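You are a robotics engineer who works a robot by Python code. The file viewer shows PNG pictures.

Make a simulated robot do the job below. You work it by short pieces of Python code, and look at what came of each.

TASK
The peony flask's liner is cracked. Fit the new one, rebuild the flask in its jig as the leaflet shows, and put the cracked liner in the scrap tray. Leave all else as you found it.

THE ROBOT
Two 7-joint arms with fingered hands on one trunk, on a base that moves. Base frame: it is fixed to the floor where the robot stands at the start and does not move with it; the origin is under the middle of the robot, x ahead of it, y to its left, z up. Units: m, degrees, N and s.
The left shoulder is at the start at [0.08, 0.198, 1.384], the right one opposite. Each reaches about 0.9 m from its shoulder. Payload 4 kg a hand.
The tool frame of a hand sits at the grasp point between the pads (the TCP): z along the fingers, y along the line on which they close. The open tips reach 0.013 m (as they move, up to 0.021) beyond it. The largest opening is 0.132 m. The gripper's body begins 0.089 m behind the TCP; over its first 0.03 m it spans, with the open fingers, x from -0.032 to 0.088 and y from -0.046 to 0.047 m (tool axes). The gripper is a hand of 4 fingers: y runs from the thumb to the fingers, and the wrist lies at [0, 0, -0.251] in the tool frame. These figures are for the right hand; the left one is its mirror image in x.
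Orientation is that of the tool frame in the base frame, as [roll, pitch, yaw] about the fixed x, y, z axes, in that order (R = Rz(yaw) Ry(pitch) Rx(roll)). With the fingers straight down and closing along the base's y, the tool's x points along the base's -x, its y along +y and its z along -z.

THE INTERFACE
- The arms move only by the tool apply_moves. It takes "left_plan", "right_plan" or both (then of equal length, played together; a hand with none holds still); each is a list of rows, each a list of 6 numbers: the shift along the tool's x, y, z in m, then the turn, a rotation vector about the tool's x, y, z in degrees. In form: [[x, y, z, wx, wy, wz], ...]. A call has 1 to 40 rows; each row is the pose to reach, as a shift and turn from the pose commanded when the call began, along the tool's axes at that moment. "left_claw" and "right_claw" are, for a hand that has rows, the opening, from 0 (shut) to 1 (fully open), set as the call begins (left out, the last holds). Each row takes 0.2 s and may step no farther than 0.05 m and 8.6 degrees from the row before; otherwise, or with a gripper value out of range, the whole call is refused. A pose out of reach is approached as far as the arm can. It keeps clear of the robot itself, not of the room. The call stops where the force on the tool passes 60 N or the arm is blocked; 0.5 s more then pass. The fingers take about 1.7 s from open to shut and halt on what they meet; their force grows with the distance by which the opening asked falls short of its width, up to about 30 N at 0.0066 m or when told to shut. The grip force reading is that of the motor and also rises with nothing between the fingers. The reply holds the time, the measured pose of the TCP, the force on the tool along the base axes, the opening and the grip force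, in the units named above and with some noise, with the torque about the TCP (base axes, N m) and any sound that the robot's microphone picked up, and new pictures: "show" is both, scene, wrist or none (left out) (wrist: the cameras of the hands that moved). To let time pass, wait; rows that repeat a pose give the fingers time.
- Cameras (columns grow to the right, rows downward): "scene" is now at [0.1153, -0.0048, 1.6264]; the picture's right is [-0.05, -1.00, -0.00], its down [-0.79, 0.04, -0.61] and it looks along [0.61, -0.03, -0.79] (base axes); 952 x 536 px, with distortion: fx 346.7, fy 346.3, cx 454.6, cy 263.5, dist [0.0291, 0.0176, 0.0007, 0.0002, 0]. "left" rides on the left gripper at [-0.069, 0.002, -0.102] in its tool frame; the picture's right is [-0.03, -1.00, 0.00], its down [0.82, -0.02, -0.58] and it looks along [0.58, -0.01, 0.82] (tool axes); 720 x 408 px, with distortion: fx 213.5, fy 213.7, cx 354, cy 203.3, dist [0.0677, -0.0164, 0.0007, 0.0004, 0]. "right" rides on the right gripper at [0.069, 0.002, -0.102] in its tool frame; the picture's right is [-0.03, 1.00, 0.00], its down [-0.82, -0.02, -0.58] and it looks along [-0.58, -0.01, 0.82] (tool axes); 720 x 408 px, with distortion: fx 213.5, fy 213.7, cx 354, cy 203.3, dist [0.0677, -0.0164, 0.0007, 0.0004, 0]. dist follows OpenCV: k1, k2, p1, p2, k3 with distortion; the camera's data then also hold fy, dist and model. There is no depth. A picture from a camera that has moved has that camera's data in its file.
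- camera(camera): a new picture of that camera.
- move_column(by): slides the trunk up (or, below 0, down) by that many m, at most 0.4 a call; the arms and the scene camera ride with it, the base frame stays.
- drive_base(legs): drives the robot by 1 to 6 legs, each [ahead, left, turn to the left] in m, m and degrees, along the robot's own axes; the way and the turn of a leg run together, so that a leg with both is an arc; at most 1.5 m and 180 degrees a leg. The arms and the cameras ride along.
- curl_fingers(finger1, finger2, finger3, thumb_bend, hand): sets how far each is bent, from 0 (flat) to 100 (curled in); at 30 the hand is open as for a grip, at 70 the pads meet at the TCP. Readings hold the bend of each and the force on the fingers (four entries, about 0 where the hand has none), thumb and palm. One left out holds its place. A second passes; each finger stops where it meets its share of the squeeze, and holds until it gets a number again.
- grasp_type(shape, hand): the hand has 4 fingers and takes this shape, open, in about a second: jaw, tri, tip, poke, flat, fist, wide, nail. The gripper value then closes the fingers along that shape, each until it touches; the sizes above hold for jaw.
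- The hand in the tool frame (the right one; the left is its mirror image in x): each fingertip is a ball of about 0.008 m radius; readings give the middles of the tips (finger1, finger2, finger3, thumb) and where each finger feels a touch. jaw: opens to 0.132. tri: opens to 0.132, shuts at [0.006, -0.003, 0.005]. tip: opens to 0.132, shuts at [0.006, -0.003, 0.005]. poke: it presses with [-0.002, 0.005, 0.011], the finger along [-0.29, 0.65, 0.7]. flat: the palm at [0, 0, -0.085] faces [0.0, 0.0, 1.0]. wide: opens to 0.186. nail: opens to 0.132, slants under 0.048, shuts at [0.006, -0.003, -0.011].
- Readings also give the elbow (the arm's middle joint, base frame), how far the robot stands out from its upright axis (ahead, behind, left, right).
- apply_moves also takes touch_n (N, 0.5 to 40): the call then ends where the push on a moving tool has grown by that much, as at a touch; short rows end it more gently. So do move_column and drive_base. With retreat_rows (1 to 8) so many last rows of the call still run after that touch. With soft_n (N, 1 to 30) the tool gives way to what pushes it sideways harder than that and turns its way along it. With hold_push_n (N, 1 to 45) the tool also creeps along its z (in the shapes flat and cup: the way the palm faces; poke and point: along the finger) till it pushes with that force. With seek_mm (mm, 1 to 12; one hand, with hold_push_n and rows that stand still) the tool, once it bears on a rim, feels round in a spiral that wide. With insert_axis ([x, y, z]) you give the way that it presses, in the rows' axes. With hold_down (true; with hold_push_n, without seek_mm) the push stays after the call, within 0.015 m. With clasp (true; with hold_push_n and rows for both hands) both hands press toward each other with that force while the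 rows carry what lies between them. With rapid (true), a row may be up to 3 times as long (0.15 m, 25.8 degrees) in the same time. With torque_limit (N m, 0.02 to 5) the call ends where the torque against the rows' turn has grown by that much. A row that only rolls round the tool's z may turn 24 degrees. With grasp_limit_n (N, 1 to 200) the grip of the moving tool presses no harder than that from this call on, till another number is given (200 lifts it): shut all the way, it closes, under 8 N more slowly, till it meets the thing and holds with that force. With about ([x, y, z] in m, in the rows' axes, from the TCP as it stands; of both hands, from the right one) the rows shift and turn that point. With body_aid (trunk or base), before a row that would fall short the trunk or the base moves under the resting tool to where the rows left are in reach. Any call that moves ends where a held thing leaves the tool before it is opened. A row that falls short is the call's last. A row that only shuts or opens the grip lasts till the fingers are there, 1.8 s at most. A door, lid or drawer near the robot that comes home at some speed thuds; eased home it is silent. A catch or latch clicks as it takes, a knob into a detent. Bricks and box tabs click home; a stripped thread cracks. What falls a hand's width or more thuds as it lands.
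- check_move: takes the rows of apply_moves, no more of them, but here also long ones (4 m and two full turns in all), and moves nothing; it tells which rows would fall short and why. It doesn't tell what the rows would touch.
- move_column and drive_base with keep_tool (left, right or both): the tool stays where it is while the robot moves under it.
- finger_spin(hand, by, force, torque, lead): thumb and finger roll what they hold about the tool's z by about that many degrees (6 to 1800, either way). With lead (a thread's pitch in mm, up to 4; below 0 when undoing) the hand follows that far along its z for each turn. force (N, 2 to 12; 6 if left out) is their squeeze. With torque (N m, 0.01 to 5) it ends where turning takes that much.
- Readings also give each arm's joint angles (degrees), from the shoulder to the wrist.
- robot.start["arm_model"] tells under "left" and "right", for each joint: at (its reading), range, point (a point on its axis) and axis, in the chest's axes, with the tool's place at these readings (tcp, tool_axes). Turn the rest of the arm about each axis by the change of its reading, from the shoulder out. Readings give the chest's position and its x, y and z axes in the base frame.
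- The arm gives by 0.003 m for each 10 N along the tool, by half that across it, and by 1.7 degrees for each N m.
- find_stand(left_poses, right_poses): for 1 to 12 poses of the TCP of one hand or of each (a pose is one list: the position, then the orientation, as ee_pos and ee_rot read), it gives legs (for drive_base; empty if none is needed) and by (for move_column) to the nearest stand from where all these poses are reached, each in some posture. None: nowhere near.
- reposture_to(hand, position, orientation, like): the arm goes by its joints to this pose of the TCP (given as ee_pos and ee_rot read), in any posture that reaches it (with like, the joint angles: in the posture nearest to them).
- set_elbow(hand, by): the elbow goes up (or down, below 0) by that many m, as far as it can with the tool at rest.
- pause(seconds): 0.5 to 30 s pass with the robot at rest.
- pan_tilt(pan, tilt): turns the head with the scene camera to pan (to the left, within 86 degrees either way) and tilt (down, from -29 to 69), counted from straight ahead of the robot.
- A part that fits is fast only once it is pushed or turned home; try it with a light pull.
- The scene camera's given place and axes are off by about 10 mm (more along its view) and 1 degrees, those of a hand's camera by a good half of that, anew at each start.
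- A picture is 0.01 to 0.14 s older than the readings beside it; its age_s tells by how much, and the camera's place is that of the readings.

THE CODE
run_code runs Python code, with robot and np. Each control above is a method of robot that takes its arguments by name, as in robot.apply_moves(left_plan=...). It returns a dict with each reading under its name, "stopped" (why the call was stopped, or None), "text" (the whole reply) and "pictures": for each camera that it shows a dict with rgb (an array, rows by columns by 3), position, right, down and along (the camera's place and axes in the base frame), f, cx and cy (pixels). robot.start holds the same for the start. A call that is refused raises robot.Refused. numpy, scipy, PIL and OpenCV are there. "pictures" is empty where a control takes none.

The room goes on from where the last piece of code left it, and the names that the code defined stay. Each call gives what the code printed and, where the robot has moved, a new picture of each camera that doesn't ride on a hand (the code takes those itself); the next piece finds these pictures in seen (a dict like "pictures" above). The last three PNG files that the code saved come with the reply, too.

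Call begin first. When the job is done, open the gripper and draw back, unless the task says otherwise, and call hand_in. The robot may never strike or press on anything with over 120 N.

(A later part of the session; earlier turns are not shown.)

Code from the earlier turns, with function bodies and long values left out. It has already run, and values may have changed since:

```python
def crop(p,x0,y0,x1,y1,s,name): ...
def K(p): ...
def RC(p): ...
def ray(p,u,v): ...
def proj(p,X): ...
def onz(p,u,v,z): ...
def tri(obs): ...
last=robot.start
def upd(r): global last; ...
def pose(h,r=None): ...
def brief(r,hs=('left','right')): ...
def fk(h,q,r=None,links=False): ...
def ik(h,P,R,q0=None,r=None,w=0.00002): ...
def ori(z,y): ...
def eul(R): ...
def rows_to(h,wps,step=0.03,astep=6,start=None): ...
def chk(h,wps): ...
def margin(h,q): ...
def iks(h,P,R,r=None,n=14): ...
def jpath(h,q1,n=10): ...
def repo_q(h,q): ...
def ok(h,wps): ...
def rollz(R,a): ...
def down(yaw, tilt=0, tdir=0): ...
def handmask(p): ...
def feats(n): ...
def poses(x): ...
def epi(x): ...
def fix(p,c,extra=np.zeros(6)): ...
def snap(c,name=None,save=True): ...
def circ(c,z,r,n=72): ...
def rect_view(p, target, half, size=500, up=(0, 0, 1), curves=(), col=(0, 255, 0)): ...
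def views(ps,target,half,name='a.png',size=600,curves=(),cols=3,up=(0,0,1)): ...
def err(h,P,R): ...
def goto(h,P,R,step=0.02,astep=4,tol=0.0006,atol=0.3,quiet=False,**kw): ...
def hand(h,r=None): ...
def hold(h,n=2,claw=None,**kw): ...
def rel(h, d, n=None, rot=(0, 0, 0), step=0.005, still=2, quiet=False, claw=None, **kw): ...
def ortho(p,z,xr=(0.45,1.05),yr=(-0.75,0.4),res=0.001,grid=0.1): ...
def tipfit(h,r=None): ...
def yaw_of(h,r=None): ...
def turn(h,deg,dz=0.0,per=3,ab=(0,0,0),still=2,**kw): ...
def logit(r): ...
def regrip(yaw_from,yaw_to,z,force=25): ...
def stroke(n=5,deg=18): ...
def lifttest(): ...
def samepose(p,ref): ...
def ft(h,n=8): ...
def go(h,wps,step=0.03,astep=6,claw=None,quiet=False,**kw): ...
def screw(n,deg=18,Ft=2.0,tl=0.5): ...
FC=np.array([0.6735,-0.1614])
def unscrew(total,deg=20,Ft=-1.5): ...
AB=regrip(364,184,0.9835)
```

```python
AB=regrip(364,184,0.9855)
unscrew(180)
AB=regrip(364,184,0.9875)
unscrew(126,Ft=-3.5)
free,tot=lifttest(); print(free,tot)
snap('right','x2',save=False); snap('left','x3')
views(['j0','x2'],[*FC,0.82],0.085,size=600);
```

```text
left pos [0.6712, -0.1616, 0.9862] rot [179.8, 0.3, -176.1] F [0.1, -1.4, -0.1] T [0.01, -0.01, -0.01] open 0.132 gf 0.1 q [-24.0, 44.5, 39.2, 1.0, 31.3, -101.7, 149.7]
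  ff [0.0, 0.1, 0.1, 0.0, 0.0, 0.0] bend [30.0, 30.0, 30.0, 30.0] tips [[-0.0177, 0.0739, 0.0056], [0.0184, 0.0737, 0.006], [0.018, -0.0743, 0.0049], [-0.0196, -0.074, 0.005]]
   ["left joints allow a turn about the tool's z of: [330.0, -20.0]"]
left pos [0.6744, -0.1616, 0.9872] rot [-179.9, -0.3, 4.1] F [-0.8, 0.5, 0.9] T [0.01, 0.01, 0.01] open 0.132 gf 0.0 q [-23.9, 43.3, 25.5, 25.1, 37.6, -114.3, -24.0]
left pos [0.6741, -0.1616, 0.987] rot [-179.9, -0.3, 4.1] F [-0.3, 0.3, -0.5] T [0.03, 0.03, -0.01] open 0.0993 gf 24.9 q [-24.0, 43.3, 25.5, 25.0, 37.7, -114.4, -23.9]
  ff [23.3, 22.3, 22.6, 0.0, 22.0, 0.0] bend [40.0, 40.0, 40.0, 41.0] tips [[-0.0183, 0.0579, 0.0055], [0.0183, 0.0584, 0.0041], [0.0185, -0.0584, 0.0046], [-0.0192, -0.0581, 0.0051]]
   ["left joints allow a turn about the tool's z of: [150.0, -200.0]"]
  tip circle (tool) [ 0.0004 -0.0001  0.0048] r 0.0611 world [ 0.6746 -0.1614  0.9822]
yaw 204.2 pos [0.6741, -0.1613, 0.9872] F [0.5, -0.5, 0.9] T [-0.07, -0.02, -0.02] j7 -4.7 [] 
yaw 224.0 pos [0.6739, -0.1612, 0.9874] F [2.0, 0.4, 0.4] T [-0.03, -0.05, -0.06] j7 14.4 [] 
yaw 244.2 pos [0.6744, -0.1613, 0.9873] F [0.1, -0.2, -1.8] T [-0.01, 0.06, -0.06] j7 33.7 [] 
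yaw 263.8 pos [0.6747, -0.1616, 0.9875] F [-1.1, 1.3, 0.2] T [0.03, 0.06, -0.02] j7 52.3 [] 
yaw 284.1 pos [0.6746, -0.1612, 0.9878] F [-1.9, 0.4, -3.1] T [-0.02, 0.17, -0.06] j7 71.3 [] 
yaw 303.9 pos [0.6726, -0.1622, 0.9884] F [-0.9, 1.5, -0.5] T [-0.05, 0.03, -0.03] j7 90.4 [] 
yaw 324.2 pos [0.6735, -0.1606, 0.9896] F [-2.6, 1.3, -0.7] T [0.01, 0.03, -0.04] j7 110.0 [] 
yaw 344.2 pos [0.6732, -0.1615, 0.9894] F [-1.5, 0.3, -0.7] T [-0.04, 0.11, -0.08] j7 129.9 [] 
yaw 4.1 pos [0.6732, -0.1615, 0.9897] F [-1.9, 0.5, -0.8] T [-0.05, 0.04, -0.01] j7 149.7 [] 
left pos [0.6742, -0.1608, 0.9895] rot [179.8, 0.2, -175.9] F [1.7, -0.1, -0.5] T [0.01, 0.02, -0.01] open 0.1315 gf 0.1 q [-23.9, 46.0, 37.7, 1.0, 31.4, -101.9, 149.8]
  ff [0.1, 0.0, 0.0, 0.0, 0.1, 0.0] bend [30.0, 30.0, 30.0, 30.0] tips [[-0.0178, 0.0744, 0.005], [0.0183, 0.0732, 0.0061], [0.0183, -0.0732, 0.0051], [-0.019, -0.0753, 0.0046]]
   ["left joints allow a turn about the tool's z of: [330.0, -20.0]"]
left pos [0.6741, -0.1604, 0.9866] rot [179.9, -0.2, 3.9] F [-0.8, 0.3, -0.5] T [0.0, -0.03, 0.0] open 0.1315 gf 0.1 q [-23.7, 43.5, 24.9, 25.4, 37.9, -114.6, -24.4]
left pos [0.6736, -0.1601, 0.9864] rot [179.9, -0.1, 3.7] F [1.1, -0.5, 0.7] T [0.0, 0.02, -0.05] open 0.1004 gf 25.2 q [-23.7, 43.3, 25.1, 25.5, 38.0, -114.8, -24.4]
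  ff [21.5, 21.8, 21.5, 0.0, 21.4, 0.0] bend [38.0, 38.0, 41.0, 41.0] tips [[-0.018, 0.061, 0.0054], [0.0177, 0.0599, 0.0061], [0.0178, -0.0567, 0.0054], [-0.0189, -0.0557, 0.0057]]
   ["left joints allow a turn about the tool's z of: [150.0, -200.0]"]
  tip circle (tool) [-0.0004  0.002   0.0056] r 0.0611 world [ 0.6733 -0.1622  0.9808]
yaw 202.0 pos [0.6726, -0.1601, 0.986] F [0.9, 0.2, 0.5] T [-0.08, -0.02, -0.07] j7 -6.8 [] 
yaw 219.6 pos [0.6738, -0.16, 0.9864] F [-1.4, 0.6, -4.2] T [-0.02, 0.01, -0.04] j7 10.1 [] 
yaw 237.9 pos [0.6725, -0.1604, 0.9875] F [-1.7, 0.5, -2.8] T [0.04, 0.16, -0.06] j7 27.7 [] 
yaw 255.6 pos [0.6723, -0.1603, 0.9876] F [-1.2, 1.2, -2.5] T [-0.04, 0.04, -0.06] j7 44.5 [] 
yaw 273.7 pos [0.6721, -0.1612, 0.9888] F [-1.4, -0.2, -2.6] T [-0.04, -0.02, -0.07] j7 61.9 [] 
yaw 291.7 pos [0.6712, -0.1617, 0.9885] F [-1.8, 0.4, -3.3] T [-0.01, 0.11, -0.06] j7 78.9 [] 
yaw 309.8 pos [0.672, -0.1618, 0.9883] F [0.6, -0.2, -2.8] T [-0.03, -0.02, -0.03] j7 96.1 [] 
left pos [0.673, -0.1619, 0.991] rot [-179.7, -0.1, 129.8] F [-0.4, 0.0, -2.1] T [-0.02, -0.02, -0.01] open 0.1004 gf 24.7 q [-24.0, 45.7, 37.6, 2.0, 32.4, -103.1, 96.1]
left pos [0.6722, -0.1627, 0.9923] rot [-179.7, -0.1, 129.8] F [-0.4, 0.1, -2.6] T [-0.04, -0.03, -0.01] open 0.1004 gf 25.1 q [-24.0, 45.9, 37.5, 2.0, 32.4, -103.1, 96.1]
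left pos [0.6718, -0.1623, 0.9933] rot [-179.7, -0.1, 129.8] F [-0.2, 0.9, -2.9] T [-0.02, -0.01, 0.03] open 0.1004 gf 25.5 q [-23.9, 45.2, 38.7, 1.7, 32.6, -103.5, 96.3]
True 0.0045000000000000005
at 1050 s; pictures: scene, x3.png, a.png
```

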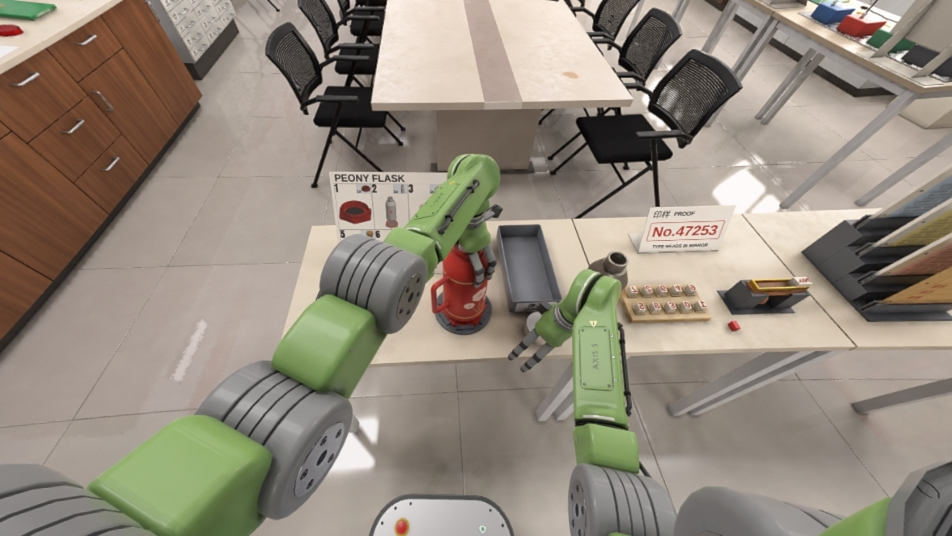

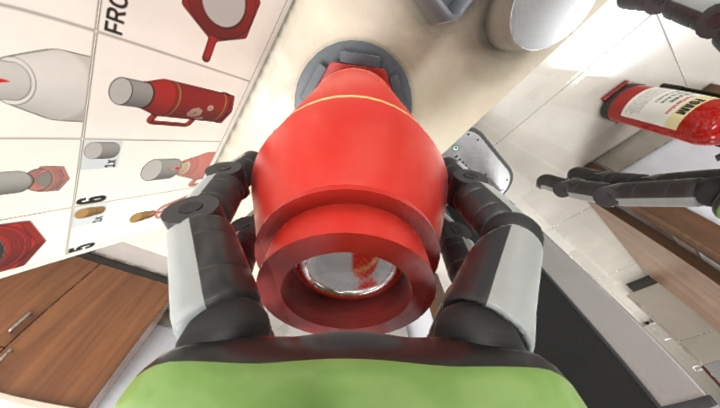

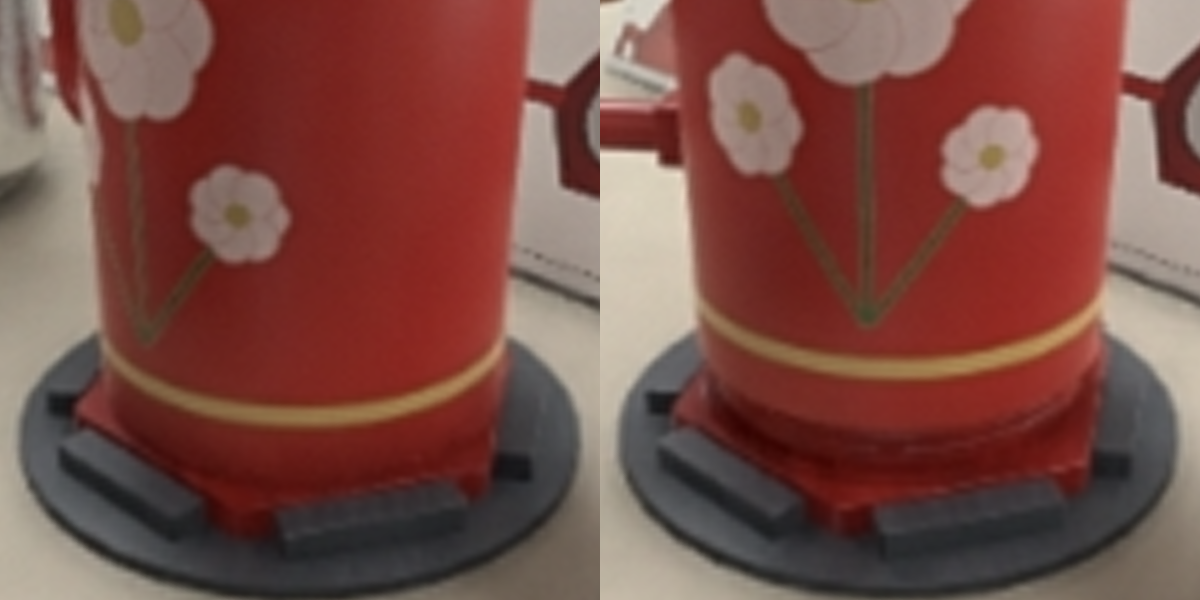

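```python
rel('left',[0,0,0.008],step=0.002,touch_n=3)
turn('left',274.8-yaw_of('left'),per=3,ab=AB,torque_limit=0.3)
r=rel('left',[0,0,-0.009],step=0.001,touch_n=2.5)
snap('right','x4',save=False); tipfit('left')
views(['j0','x4'],[*FC,0.84],0.085,size=800);
```

```text
left pos [0.6734, -0.1622, 1.0026] rot [-179.7, -0.1, 129.8] F [0.2, 0.4, -2.5] T [-0.04, -0.04, -0.03] open 0.1004 gf 25.3 q [-23.9, 45.7, 39.7, 1.0, 33.1, -104.6, 96.7]
yaw 274.9 pos [0.6727, -0.1621, 1.0026] F [-0.1, -0.9, -3.6] T [-0.04, -0.02, 0.0] j7 63.5 [] 
left pos [0.6724, -0.1625, 0.9927] rot [-179.8, -0.1, 95.0] F [0.1, 0.1, -2.8] T [-0.04, 0.0, 0.01] open 0.1004 gf 25.6 q [-24.0, 43.9, 37.2, 6.5, 33.6, -106.2, 62.8]
  tip circle (tool) [0.0002 0.0018 0.0058] r 0.0609 world [ 0.6742 -0.1621  0.9869]
at 1057 s; pictures: scene, a.png
```

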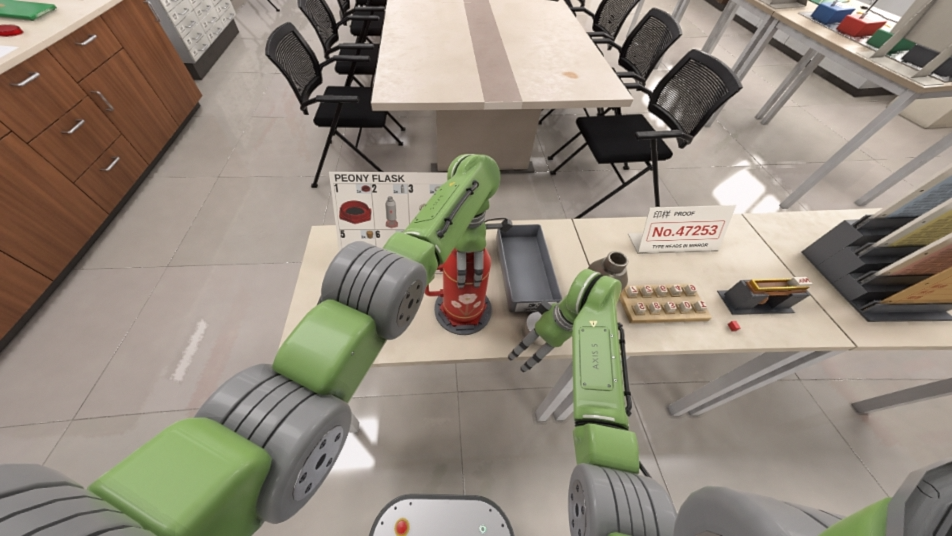

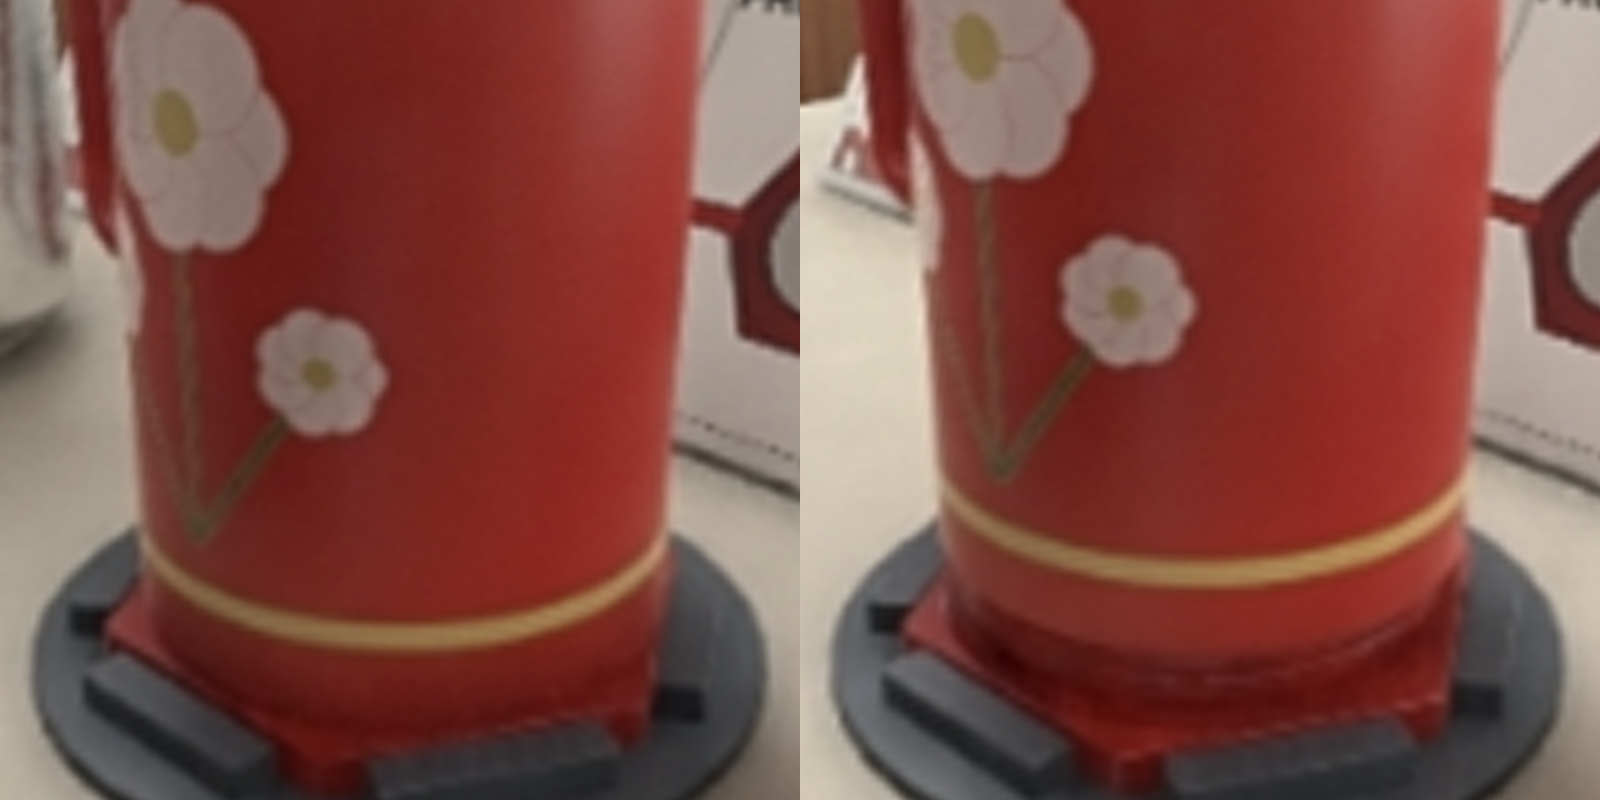

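```python
r=rel('left',[0,0.0005,-0.008],step=0.0008,still=0,touch_n=3.0)
rel('left',[0,0,-0.0012],step=0.001,still=4)
okk=screw(10,deg=18.1,Ft=1.5,tl=0.4); assert okk
r=rel('left',[0,0,0.003],step=0.001,still=5)
r=rel('left',[0,0,-0.0025],step=0.001,still=4)
AB=regrip(94,274,0.9855)
okk=screw(10,deg=18,Ft=1.0,tl=0.4)
snap('right','x5',save=False)
views(['j5','x5'],[*FC,0.82],0.085,size=600);
```

```text
STOPPED: stopped in row 9 (left hand): the force on the tool changed by as much as was asked; the commanded pose now lies on the row's line, as far along as the tool got
left pos [0.672, -0.1619, 0.9883] rot [-179.7, -0.1, 95.1] F [-2.5, 0.6, -2.9] T [-0.02, 0.06, -0.02] open 0.1003 gf 24.7 q [-23.9, 44.6, 35.8, 6.6, 33.3, -105.5, 62.4]
left pos [0.672, -0.162, 0.9881] rot [-179.8, -0.1, 95.1] F [-2.9, 1.2, 0.3] T [-0.06, 0.11, -0.02] open 0.1003 gf 25.1 q [-23.9, 44.9, 35.2, 6.7, 33.2, -105.2, 62.2]
yaw 257.1 pos [0.6724, -0.1599, 0.987] F [-1.0, 0.1, 0.7] T [-0.03, -0.02, 0.0] j7 45.0 [] 
yaw 238.9 pos [0.6722, -0.1599, 0.9877] F [-1.4, 0.2, 3.4] T [-0.02, -0.04, 0.05] j7 27.4 [] 
yaw 220.8 pos [0.6739, -0.1597, 0.9869] F [-2.0, 0.1, -0.3] T [-0.01, -0.03, 0.04] j7 9.8 [] 
yaw 202.5 pos [0.6742, -0.1594, 0.9866] F [-1.9, -0.4, -0.3] T [-0.03, 0.0, 0.04] j7 -7.9 [] 
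yaw 184.5 pos [0.6753, -0.1581, 0.9865] F [-1.5, -0.9, 4.2] T [-0.06, -0.02, 0.06] j7 -25.5 [] 
yaw 166.6 pos [0.6758, -0.1585, 0.9865] F [-0.2, 0.3, -0.7] T [-0.04, 0.01, 0.07] j7 -42.8 [] 
yaw 148.1 pos [0.6765, -0.1599, 0.9864] F [-3.4, -0.3, 2.1] T [-0.05, 0.04, 0.0] j7 -61.0 [] 
yaw 130.3 pos [0.6757, -0.1607, 0.9875] F [0.0, 0.0, 0.5] T [0.01, -0.06, 0.04] j7 -78.0 [] 
yaw 112.0 pos [0.6759, -0.1611, 0.9872] F [-0.3, -2.9, 1.8] T [-0.04, -0.05, 0.05] j7 -95.8 [] 
yaw 94.1 pos [0.6762, -0.1626, 0.9862] F [-0.7, -1.1, 2.7] T [0.0, -0.03, 0.06] j7 -113.5 [] 
left pos [0.6771, -0.1622, 0.9864] rot [180.0, 0.1, -85.9] F [-1.2, -0.5, -5.0] T [-0.02, 0.02, 0.09] open 0.1001 gf 24.6 q [-23.8, 45.8, 19.9, 28.8, 38.5, -115.8, -113.3]
left pos [0.677, -0.1624, 0.986] rot [-179.9, 0.1, -85.9] F [-0.9, -1.8, 0.4] T [0.01, 0.0, 0.11] open 0.1001 gf 24.7 q [-23.8, 46.1, 19.4, 28.7, 38.3, -115.4, -113.6]
left pos [0.6768, -0.1626, 0.9862] rot [-179.9, 0.1, -86.0] F [0.1, 0.3, 0.2] T [0.02, 0.0, 0.03] open 0.1321 gf 0.0 q [-23.9, 45.8, 19.7, 28.8, 38.4, -115.6, -113.5]
  ff [0.1, 0.1, 0.0, 0.0, 0.0, 0.1] bend [30.0, 30.0, 30.0, 30.0] tips [[-0.0179, 0.0739, 0.0049], [0.0175, 0.0738, 0.0054], [0.0182, -0.0737, 0.0061], [-0.0177, -0.0738, 0.0062]]
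   ["left joints allow a turn about the tool's z of: [60.0, -290.0]"]
left pos [0.6729, -0.161, 0.986] rot [179.9, -0.1, 93.9] F [-0.3, -0.5, 0.7] T [0.03, 0.02, -0.02] open 0.1321 gf 0.0 q [-23.8, 45.2, 37.1, 2.7, 31.8, -102.3, 59.8]
left pos [0.6733, -0.1611, 0.986] rot [-180.0, -0.1, 93.9] F [1.0, 0.1, -0.1] T [-0.03, 0.04, 0.0] open 0.1008 gf 25.0 q [-23.8, 45.3, 37.0, 2.7, 31.9, -102.3, 59.8]
  ff [22.8, 23.7, 21.6, 0.0, 22.5, 0.1] bend [40.0, 40.0, 39.0, 41.0] tips [[-0.0181, 0.058, 0.0064], [0.0185, 0.0568, 0.0056], [0.0176, -0.0587, 0.006], [-0.0194, -0.0588, 0.006]]
   ["left joints allow a turn about the tool's z of: [240.0, -110.0]"]
  tip circle (tool) [-0.0014 -0.0007  0.006 ] r 0.0609 world [ 0.6727 -0.1625  0.98  ]
yaw 256.0 pos [0.6728, -0.162, 0.9849] F [1.2, 1.6, 0.8] T [-0.02, -0.03, 0.06] j7 42.6 [] 
yaw 238.0 pos [0.6733, -0.1618, 0.9846] F [1.2, 0.2, 0.1] T [-0.02, -0.07, 0.09] j7 25.2 [] 
yaw 219.8 pos [0.673, -0.1619, 0.9844] F [1.9, 0.4, -0.6] T [0.03, -0.03, 0.04] j7 7.7 [] 
yaw 202.1 pos [0.6741, -0.1619, 0.9852] F [0.9, 0.1, 2.9] T [0.07, -0.01, 0.01] j7 -9.4 [] 
yaw 183.9 pos [0.6739, -0.1621, 0.9851] F [1.6, 0.6, 0.8] T [0.18, 0.0, 0.0] j7 -26.7 [] 
yaw 166.3 pos [0.6744, -0.1629, 0.9846] F [0.6, 2.4, 0.5] T [0.19, -0.08, 0.04] j7 -43.8 [] 
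yaw 147.9 pos [0.674, -0.1631, 0.9844] F [1.5, 2.8, -0.3] T [0.16, -0.08, 0.07] j7 -61.4 [] 
yaw 130.2 pos [0.6725, -0.1635, 0.9842] F [0.9, 2.6, 0.2] T [0.18, -0.1, 0.05] j7 -78.6 [] 
yaw 112.1 pos [0.6721, -0.1636, 0.984] F [0.7, 2.1, 0.8] T [0.16, -0.14, 0.09] j7 -96.1 [] 
yaw 94.0 pos [0.6717, -0.1627, 0.9843] F [0.0, 2.2, -0.2] T [0.06, -0.1, 0.05] j7 -113.5 []
at 1123 s; pictures: scene, a.png
```

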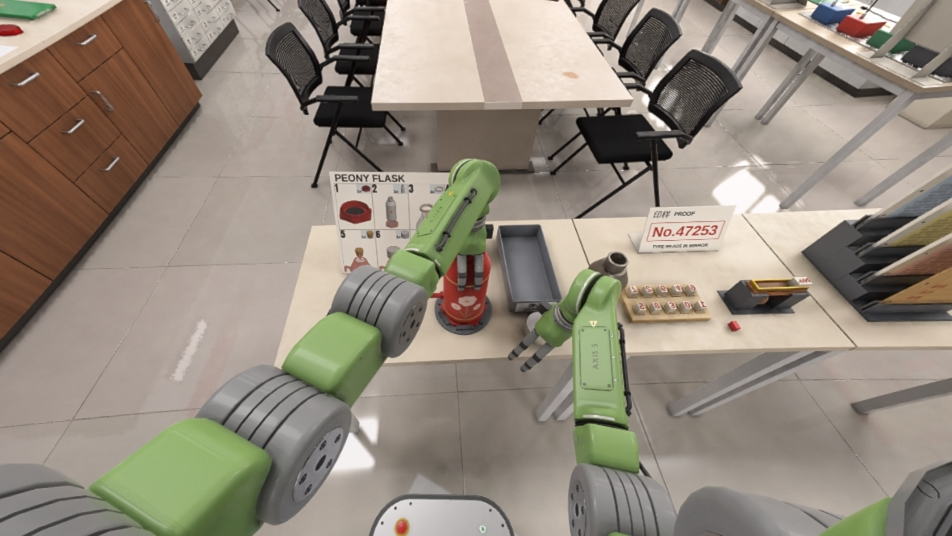

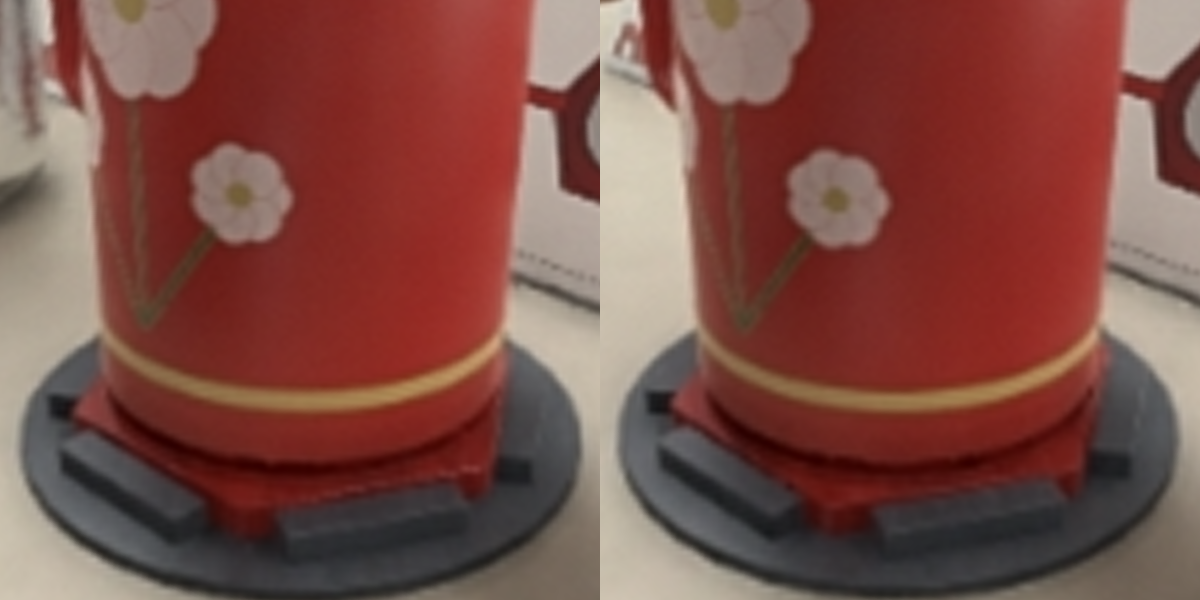

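```python
AB=regrip(94,274,0.9835)
okk=screw(10,deg=18,Ft=1.0,tl=0.4); assert okk
AB=regrip(94,274,0.9815)
okk=screw(8,deg=18.5,Ft=1.0,tl=0.4)
for k in range(10):
    if yaw_of('left')<101: break
    r=turn('left',-4,dz=-0.00004,per=1.5,ab=AB,still=3,torque_limit=0.5)
    if r['stopped'] or abs(r['left_wrist_torque'][2])>0.85: break
for k in range(14):
    r=turn('left',-1.0,per=0.5,ab=AB,still=4,torque_limit=0.4)
    if r['stopped'] or abs(r['left_wrist_torque'][2])>0.92: break
snap('right','x6',save=False); snap('left','x7')
views(['j0','x6'],[*FC,0.83],0.085,size=700);
```

```text
left pos [0.6719, -0.1638, 0.9839] rot [179.9, -0.1, -85.9] F [-0.7, -0.3, -0.6] T [0.03, 0.01, 0.04] open 0.1315 gf 0.1 q [-24.1, 43.8, 23.1, 27.0, 38.2, -114.9, -113.5]
  ff [0.0, 0.1, 0.1, 0.1, 0.0, 0.0] bend [30.0, 30.0, 30.0, 30.0] tips [[-0.0171, 0.0742, 0.0044], [0.0177, 0.075, 0.0052], [0.0182, -0.0753, 0.0052], [-0.0185, -0.0737, 0.0048]]
   ["left joints allow a turn about the tool's z of: [60.0, -290.0]"]
left pos [0.6731, -0.1609, 0.9817] rot [179.8, -0.3, 94.1] F [-0.6, -0.3, -1.4] T [-0.03, -0.01, 0.02] open 0.1315 gf 0.0 q [-23.8, 45.8, 35.9, 3.1, 31.4, -101.8, 59.8]
left pos [0.6726, -0.1609, 0.9815] rot [179.8, -0.3, 94.0] F [-0.2, -0.5, 0.8] T [0.02, -0.03, -0.01] open 0.1011 gf 24.8 q [-23.9, 45.7, 36.0, 3.1, 31.4, -101.9, 59.8]
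  ff [23.0, 22.3, 20.7, 0.0, 24.1, 0.1] bend [40.0, 40.0, 39.0, 41.0] tips [[-0.0168, 0.0569, 0.0068], [0.0175, 0.057, 0.0065], [0.0183, -0.0589, 0.006], [-0.0185, -0.0588, 0.0065]]
   ["left joints allow a turn about the tool's z of: [240.0, -110.0]"]
  tip circle (tool) [ 0.0003 -0.0011  0.0064] r 0.0606 world [ 0.6715 -0.1607  0.975 ]
yaw 256.1 pos [0.6728, -0.1613, 0.9813] F [1.5, 1.5, -0.5] T [-0.02, -0.02, 0.07] j7 42.6 [] 
yaw 237.7 pos [0.6735, -0.1619, 0.9825] F [1.9, 1.3, 1.0] T [-0.02, -0.08, 0.02] j7 24.9 [] 
yaw 219.9 pos [0.6737, -0.1623, 0.9822] F [3.0, 0.4, -0.9] T [-0.15, -0.15, 0.06] j7 7.7 [] 
yaw 202.0 pos [0.6745, -0.1641, 0.981] F [2.7, -2.1, 0.6] T [-0.05, -0.04, 0.07] j7 -9.7 [] 
yaw 184.2 pos [0.6731, -0.163, 0.982] F [3.7, -1.1, 0.8] T [-0.09, -0.04, 0.07] j7 -26.8 [] 
yaw 166.1 pos [0.6728, -0.1632, 0.9817] F [2.3, -1.9, 2.8] T [-0.09, -0.04, 0.04] j7 -44.2 [] 
yaw 148.0 pos [0.6725, -0.1617, 0.9811] F [3.7, -2.5, 1.6] T [-0.18, -0.01, 0.03] j7 -61.6 [] 
yaw 129.9 pos [0.673, -0.1618, 0.9823] F [1.5, -1.8, 0.4] T [-0.11, -0.04, 0.1] j7 -79.2 [] 
yaw 111.9 pos [0.6712, -0.1617, 0.9816] F [1.9, -2.7, 0.3] T [-0.09, -0.01, 0.11] j7 -96.4 [] 
yaw 94.0 pos [0.6718, -0.1631, 0.9811] F [0.8, -1.8, 1.1] T [-0.03, 0.01, 0.08] j7 -114.1 [] 
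left pos [0.6717, -0.1613, 0.981] rot [179.8, 0.0, -86.0] F [0.1, -1.0, -0.4] T [-0.03, 0.02, 0.01] open 0.1316 gf 0.1 q [-23.9, 43.9, 22.9, 26.5, 37.7, -114.3, -114.2]
  ff [0.0, 0.1, 0.1, 0.1, 0.0, 0.0] bend [30.0, 30.0, 30.0, 30.0] tips [[-0.0175, 0.0742, 0.0042], [0.0175, 0.0743, 0.006], [0.018, -0.0746, 0.005], [-0.0192, -0.0743, 0.0046]]
   ["left joints allow a turn about the tool's z of: [60.0, -290.0]"]
left pos [0.6737, -0.1628, 0.9827] rot [-179.8, 0.3, 94.4] F [0.7, -0.1, 0.3] T [-0.03, 0.01, 0.02] open 0.1316 gf 0.0 q [-23.8, 46.3, 35.3, 2.8, 31.8, -101.6, 59.9]
left pos [0.674, -0.1622, 0.9826] rot [-179.8, 0.3, 94.4] F [-0.8, -0.2, 0.4] T [-0.03, 0.06, 0.01] open 0.101 gf 25.4 q [-23.7, 45.9, 35.8, 2.8, 31.9, -101.7, 59.8]
  ff [22.8, 22.2, 22.1, 0.0, 22.5, 0.0] bend [40.0, 40.0, 39.0, 41.0] tips [[-0.0176, 0.0585, 0.0058], [0.0181, 0.0576, 0.0065], [0.0174, -0.0582, 0.0061], [-0.0186, -0.0582, 0.0061]]
   ["left joints allow a turn about the tool's z of: [240.0, -110.0]"]
  tip circle (tool) [-0.0009 -0.0001  0.0061] r 0.0608 world [ 0.674  -0.1631  0.9765]
yaw 255.8 pos [0.6745, -0.162, 0.9824] F [-2.3, -1.2, -1.0] T [-0.05, 0.15, -0.02] j7 42.0 [] 
yaw 237.4 pos [0.6735, -0.1627, 0.9817] F [-2.0, 0.6, 0.5] T [-0.02, -0.01, 0.06] j7 24.4 [] 
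yaw 219.0 pos [0.6736, -0.1629, 0.9815] F [-1.9, 0.8, 1.4] T [-0.04, -0.03, 0.06] j7 6.6 [] 
yaw 200.5 pos [0.6747, -0.162, 0.9817] F [-4.1, 1.8, 4.6] T [0.01, 0.06, 0.07] j7 -11.3 [] 
yaw 181.9 pos [0.6745, -0.162, 0.9815] F [-3.0, 1.1, 1.8] T [0.05, 0.03, 0.07] j7 -29.3 [] 
yaw 163.4 pos [0.6742, -0.1623, 0.9813] F [-2.4, 1.7, 1.6] T [0.15, 0.09, 0.07] j7 -47.0 [] 
yaw 145.1 pos [0.6746, -0.1625, 0.9814] F [-2.8, 1.5, 2.0] T [-0.01, 0.02, 0.09] j7 -64.8 [] 
yaw 126.2 pos [0.6744, -0.1626, 0.9813] F [-3.2, 1.9, 2.7] T [-0.02, 0.14, 0.07] j7 -83.1 [] 
yaw 122.2 pos [0.6741, -0.1623, 0.9811] F [-2.1, 1.7, 1.1] T [0.02, -0.01, -0.02] j7 -86.9 [] 
yaw 118.5 pos [0.6743, -0.1625, 0.9811] F [-2.8, 2.1, 2.9] T [0.05, -0.01, 0.12] j7 -90.7 [] 
yaw 114.6 pos [0.6736, -0.1628, 0.9813] F [-2.8, 2.7, 2.5] T [0.08, 0.02, 0.17] j7 -94.4 [] 
yaw 110.7 pos [0.6752, -0.163, 0.9806] F [-2.5, 1.6, 2.3] T [0.04, 0.02, 0.34] j7 -98.2 [] 
yaw 107.1 pos [0.6748, -0.1631, 0.9806] F [-2.9, 1.4, 1.2] T [0.02, -0.02, 0.43] j7 -101.7 [] 
yaw 103.3 pos [0.6732, -0.1633, 0.9811] F [-1.8, 2.6, 2.7] T [0.03, -0.03, 0.51] j7 -105.3 [] 
yaw 99.6 pos [0.6727, -0.1629, 0.9809] F [-0.2, -0.1, 1.2] T [0.05, -0.08, 0.63] j7 -108.9 [] 
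yaw 98.5 pos [0.6732, -0.1622, 0.9805] F [-1.3, 0.8, 2.0] T [-0.06, 0.02, 0.65] j7 -109.9 [] 
yaw 97.8 pos [0.6732, -0.1625, 0.9805] F [-2.0, 1.6, 1.6] T [-0.04, -0.04, 0.66] j7 -110.7 [] 
yaw 96.6 pos [0.6735, -0.1625, 0.9805] F [-3.4, 2.5, 1.8] T [-0.01, -0.08, 0.67] j7 -111.9 [] 
yaw 95.7 pos [0.6737, -0.1629, 0.981] F [-2.2, 1.4, 1.6] T [-0.04, -0.08, 0.69] j7 -112.7 [] 
yaw 94.6 pos [0.6737, -0.163, 0.981] F [-2.5, 1.1, -0.1] T [-0.05, -0.02, 0.72] j7 -113.6 [] 
yaw 93.5 pos [0.6737, -0.1631, 0.9812] F [-0.8, 2.5, -0.8] T [-0.01, -0.06, 0.73] j7 -114.7 [] 
yaw 92.7 pos [0.6738, -0.1632, 0.9811] F [-1.6, 2.8, 1.1] T [0.01, -0.08, 0.7] j7 -115.6 [] 
yaw 91.6 pos [0.6739, -0.1633, 0.9811] F [-2.3, 1.7, 1.5] T [-0.03, -0.03, 0.74] j7 -116.6 [] 
yaw 91.9 pos [0.674, -0.1628, 0.9811] F [-1.9, 1.3, 0.2] T [0.02, 0.0, 0.34] j7 -116.5 [] stopped in row 3 (left hand): the torque grew by the amount asked; the commanded pose is now the measured one
at 1219 s; pictures: scene, x7.png, a.png
```

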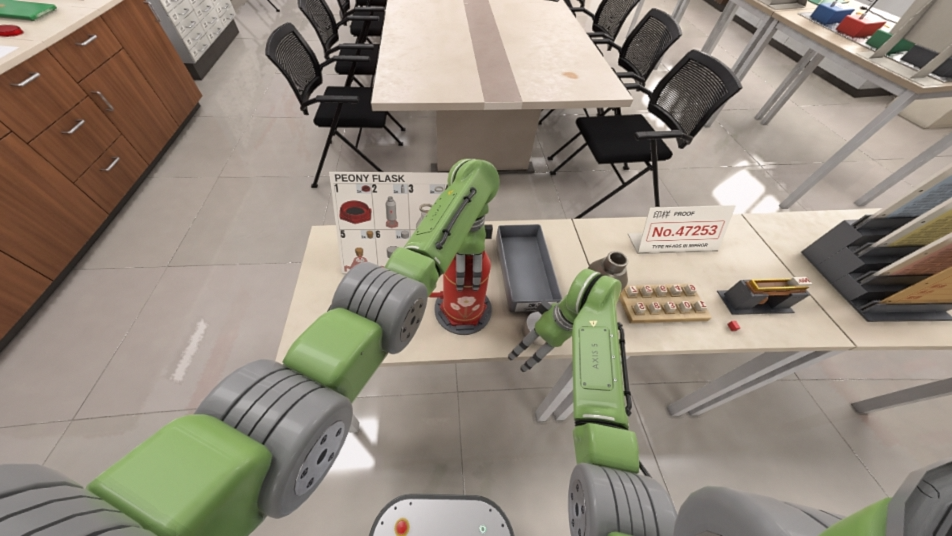

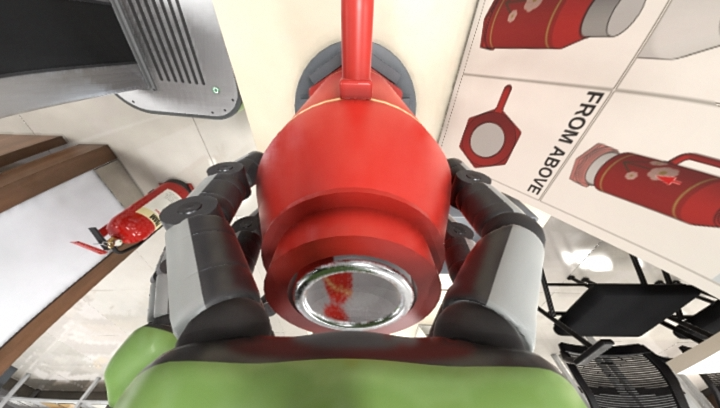

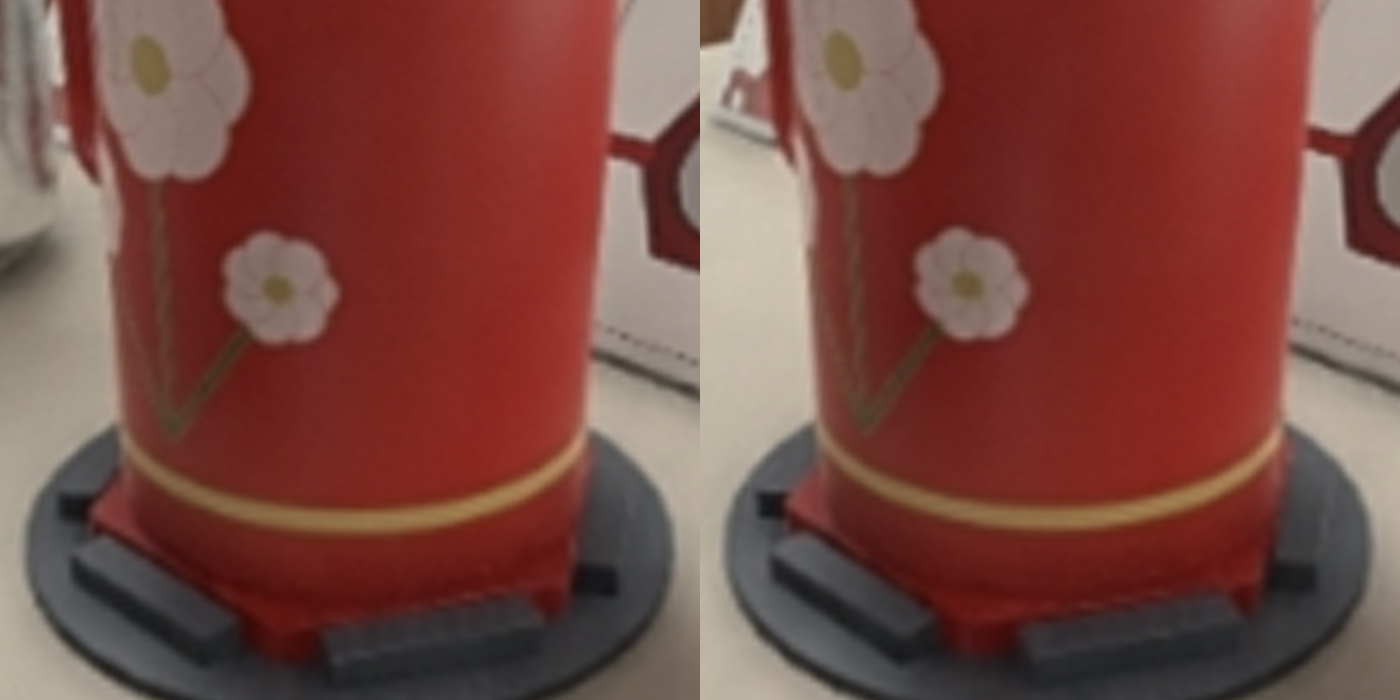

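```python
hold('left',3,claw=0,grasp_limit_n=8)
hold('left',5,claw=1.0)
rel('left',[0,0,0.085],step=0.008,touch_n=3)
snap('left','y1')
go('left',[([*FC,1.13],down(180))],step=0.015,astep=6); upd(robot.pause(seconds=0.5)); snap('left','y2')
CORK=np.array([0.5585,0.2098])
go('left',[([0.62,0.10,1.12],down(180)),([*CORK,1.0],down(180))],step=0.02,claw=0.5)
goto('left',[*CORK,0.87],down(180)); upd(robot.pause(seconds=0.5)); snap('left','y3',save=False)
views(['y3','h3','h2'],[*CORK,0.81],0.04,curves=[circ(CORK,0.8195,0.0195)]);
```

```text
left pos [0.674, -0.1627, 0.9812] rot [179.6, -0.1, -88.2] F [-1.9, 1.2, 0.4] T [0.03, -0.02, 0.33] open 0.1023 gf 8.5 q [-23.8, 45.6, 20.7, 26.7, 37.9, -114.0, -116.6]
  ff [8.2, 9.7, 8.7, 0.1, 7.8, 0.0] bend [39.0, 39.0, 39.0, 39.0] tips [[-0.0179, 0.0588, 0.0048], [0.0181, 0.0576, 0.0065], [0.0176, -0.0591, 0.0051], [-0.0179, -0.059, 0.0051]]
   ["left joints allow a turn about the tool's z of: [50.0, -290.0]"]
left pos [0.6749, -0.1625, 0.9811] rot [179.5, -0.2, -88.8] F [0.5, -0.3, 0.3] T [-0.01, 0.0, 0.01] open 0.1318 gf 0.0 q [-23.8, 45.6, 20.6, 26.8, 37.9, -114.0, -117.1]
  ff [0.1, 0.0, 0.0, 0.0, 0.1, 0.0] bend [30.0, 30.0, 30.0, 30.0] tips [[-0.0171, 0.0736, 0.0049], [0.0177, 0.0745, 0.0054], [0.0177, -0.0747, 0.005], [-0.0193, -0.0741, 0.0059]]
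   ["left joints allow a turn about the tool's z of: [50.0, -290.0]"]
left pos [0.6733, -0.1623, 1.0655] rot [179.5, -0.2, -88.7] F [0.3, 0.3, -0.5] T [-0.01, 0.02, 0.01] open 0.1318 gf 0.0 q [-23.8, 44.1, 34.5, 24.0, 46.6, -128.9, -108.3]
left pos [0.6735, -0.1629, 1.129] rot [180.0, -0.2, -0.1] F [-0.1, -1.4, 0.3] T [0.0, 0.03, -0.01] open 0.1318 gf 0.1 q [-24.0, 48.8, 51.1, 1.0, 44.1, -125.6, -21.7]
left pos [0.557, 0.211, 0.9995] rot [179.9, -0.1, 0.3] F [0.5, 1.0, 0.1] T [-0.02, 0.01, 0.0] open 0.0663 gf 0.2 q [17.2, -11.3, 88.4, 22.3, 42.9, -123.1, -64.0]
left pos [0.5581, 0.2102, 0.8681] rot [-179.8, -0.2, -0.3] F [1.0, 0.4, -0.3] T [0.01, 0.02, -0.02] open 0.0663 gf 0.1 q [16.9, -6.5, 66.5, 24.4, 31.2, -101.2, -75.6]
at 1239 s; pictures: scene, y1.png, y2.png, a.png
```

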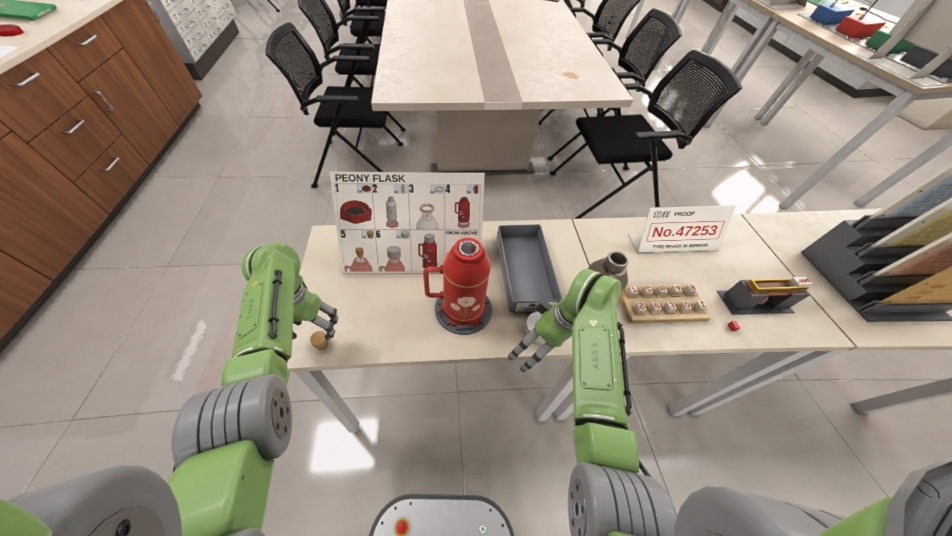

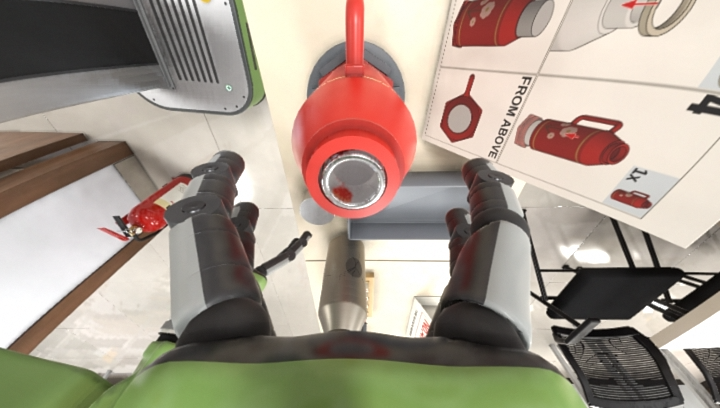

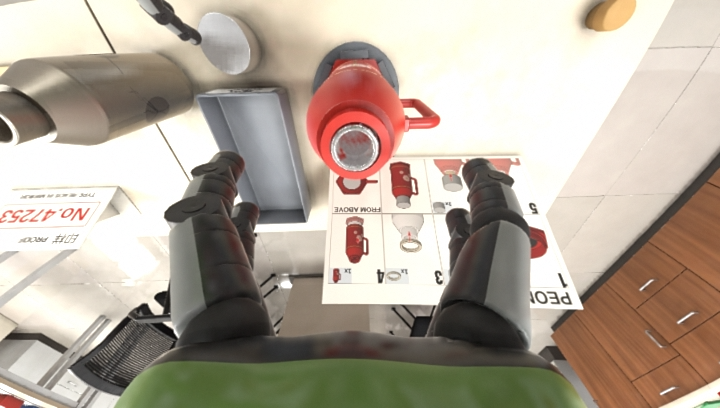

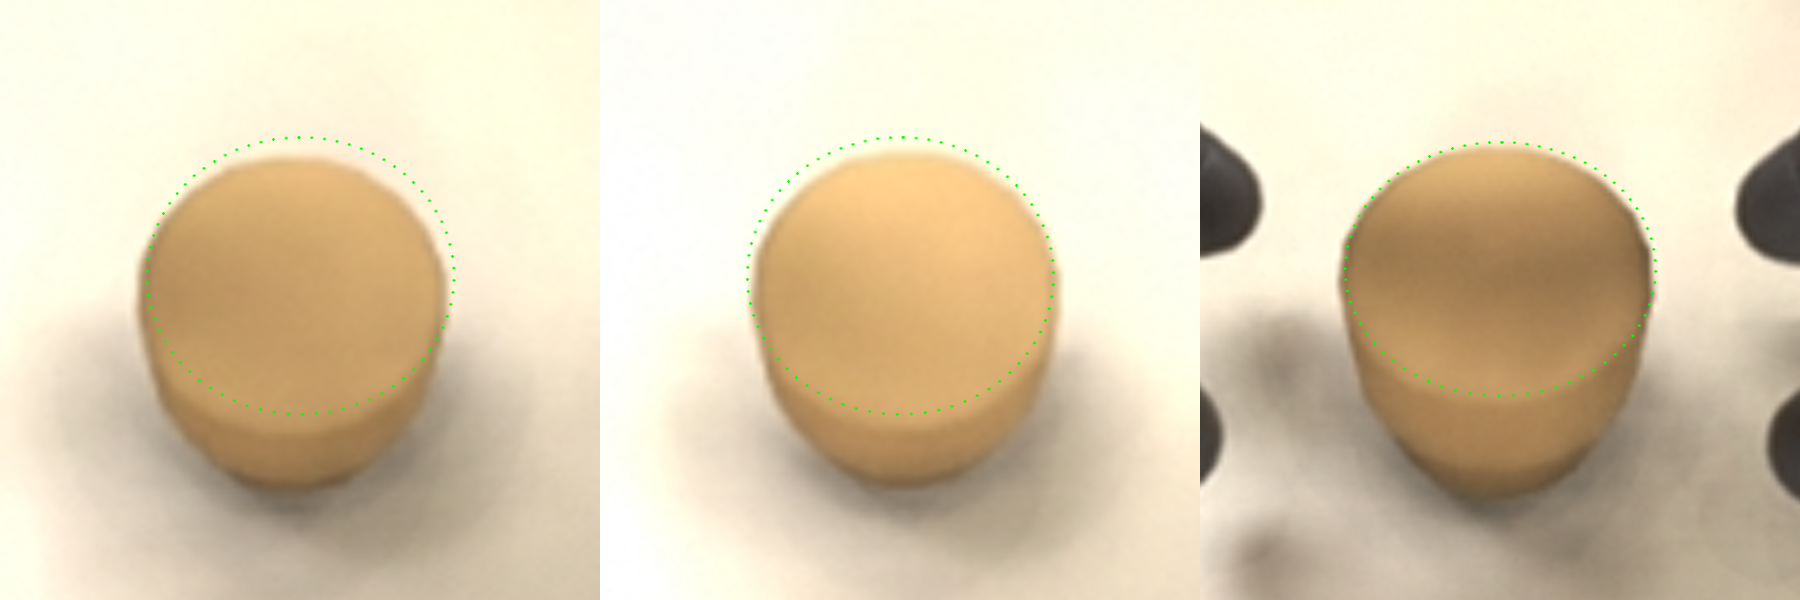

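```python
CORK=np.array([0.557,0.2103])
goto('left',[*CORK,0.84],down(180),step=0.006)
r=goto('left',[*CORK,0.8155],down(180),step=0.004,touch_n=3); assert not r['stopped']
hold('left',14,claw=0,grasp_limit_n=12); CK=tipfit('left'); CK[2]=0
CORK_G2=pose('left')
rel('left',[0,0,0.03],step=0.004)
snap('left','y4'); hand('left'); CK=tipfit('left'); CK[2]=0
go('left',[([*CORK,1.05],down(180)),([0.62,0.08,1.125],down(180)),([*FC,1.125],down(180))],step=0.02)
go('right',[([0.53,-0.345,0.98],down(48,15,48)),([0.545,-0.335,1.04],down(50,22,50))],step=0.015)
goto('left',np.array([*FC,1.088])-down(180).apply(CK),down(180),step=0.005,touch_n=2.5)
upd(robot.pause(seconds=0.5)); snap('left','y5',save=False); snap('right','y6',save=False); snap('scene','y7',save=False)
zb=pose('left')[0][2]-0.0355
views(['y5','y6','y7'],[*FC,1.055],0.045,curves=[circ(FC,zb,0.016),circ(FC,1.047,0.0225)]);
```

```text
left pos [0.5549, 0.2101, 0.8399] rot [179.6, 0.1, -0.2] F [0.9, 0.4, 0.9] T [0.0, 0.02, 0.0] open 0.0663 gf 0.1 q [17.3, -4.2, 61.5, 23.4, 30.0, -97.1, -77.9]
left pos [0.5558, 0.2096, 0.8145] rot [180.0, -0.1, 0.3] F [-0.1, 0.0, -1.1] T [-0.02, 0.02, 0.02] open 0.0663 gf 0.2 q [17.0, -1.4, 56.1, 22.7, 27.4, -92.0, -79.1]
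left pos [0.5558, 0.2099, 0.8147] rot [180.0, -0.1, 0.3] F [-0.4, -0.8, 0.4] T [0.02, -0.01, -0.04] open 0.0159 gf 12.1 q [17.0, -1.5, 56.1, 22.7, 27.4, -92.0, -79.2]
  ff [9.8, 14.4, 9.7, 0.0, 14.4, 0.0] bend [65.0, 65.0, 67.0, 66.0] tips [[-0.0184, 0.0173, 0.0043], [0.0186, 0.0169, 0.0055], [0.018, -0.0144, 0.0041], [-0.0196, -0.0136, 0.0047]]
   ["left joints allow a turn about the tool's z of: [90.0, -250.0]"]
  tip circle (tool) [-0.0003  0.0014  0.0046] r 0.0243 world [0.5555 0.2085 0.81  ]
left pos [0.5561, 0.2099, 0.8456] rot [180.0, -0.1, 0.3] F [-0.4, 0.6, -0.8] T [-0.03, 0.0, 0.01] open 0.0153 gf 11.5 q [17.0, -4.8, 62.4, 23.8, 29.7, -97.4, -76.9]
  ff [10.6, 14.8, 10.9, 0.0, 15.9, 0.0] bend [65.0, 65.0, 67.0, 66.0] tips [[-0.0184, 0.0173, 0.0043], [0.0186, 0.0169, 0.0055], [0.0186, -0.0143, 0.0051], [-0.0186, -0.0139, 0.006]]
   ["left joints allow a turn about the tool's z of: [100.0, -250.0]"]
  tip circle (tool) [0.     0.0014 0.0052] r 0.0242 world [0.5562 0.2085 0.8404]
left pos [0.6704, -0.1624, 1.1264] rot [-180.0, 0.1, -0.1] F [-0.5, 0.1, -0.5] T [-0.01, -0.01, 0.0] open 0.0152 gf 11.8 q [-24.0, 47.9, 51.8, 1.2, 44.2, -125.5, -21.7]
right pos [0.5432, -0.3328, 1.0414] rot [-179.8, 21.7, -130.0] F [0.4, -0.4, -1.0] T [0.01, 0.02, -0.02] open 0.1318 gf 0.0 q [13.9, -29.9, 81.1, 63.3, 152.8, 130.2, -14.6]
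left pos [0.6711, -0.1611, 1.0875] rot [-179.7, -0.2, 0.2] F [0.5, -0.2, -0.1] T [0.0, 0.0, 0.0] open 0.0156 gf 11.9 q [-24.0, 44.6, 49.2, 4.1, 41.0, -120.9, -24.2]
at 1266 s; pictures: scene, y4.png, a.png
```

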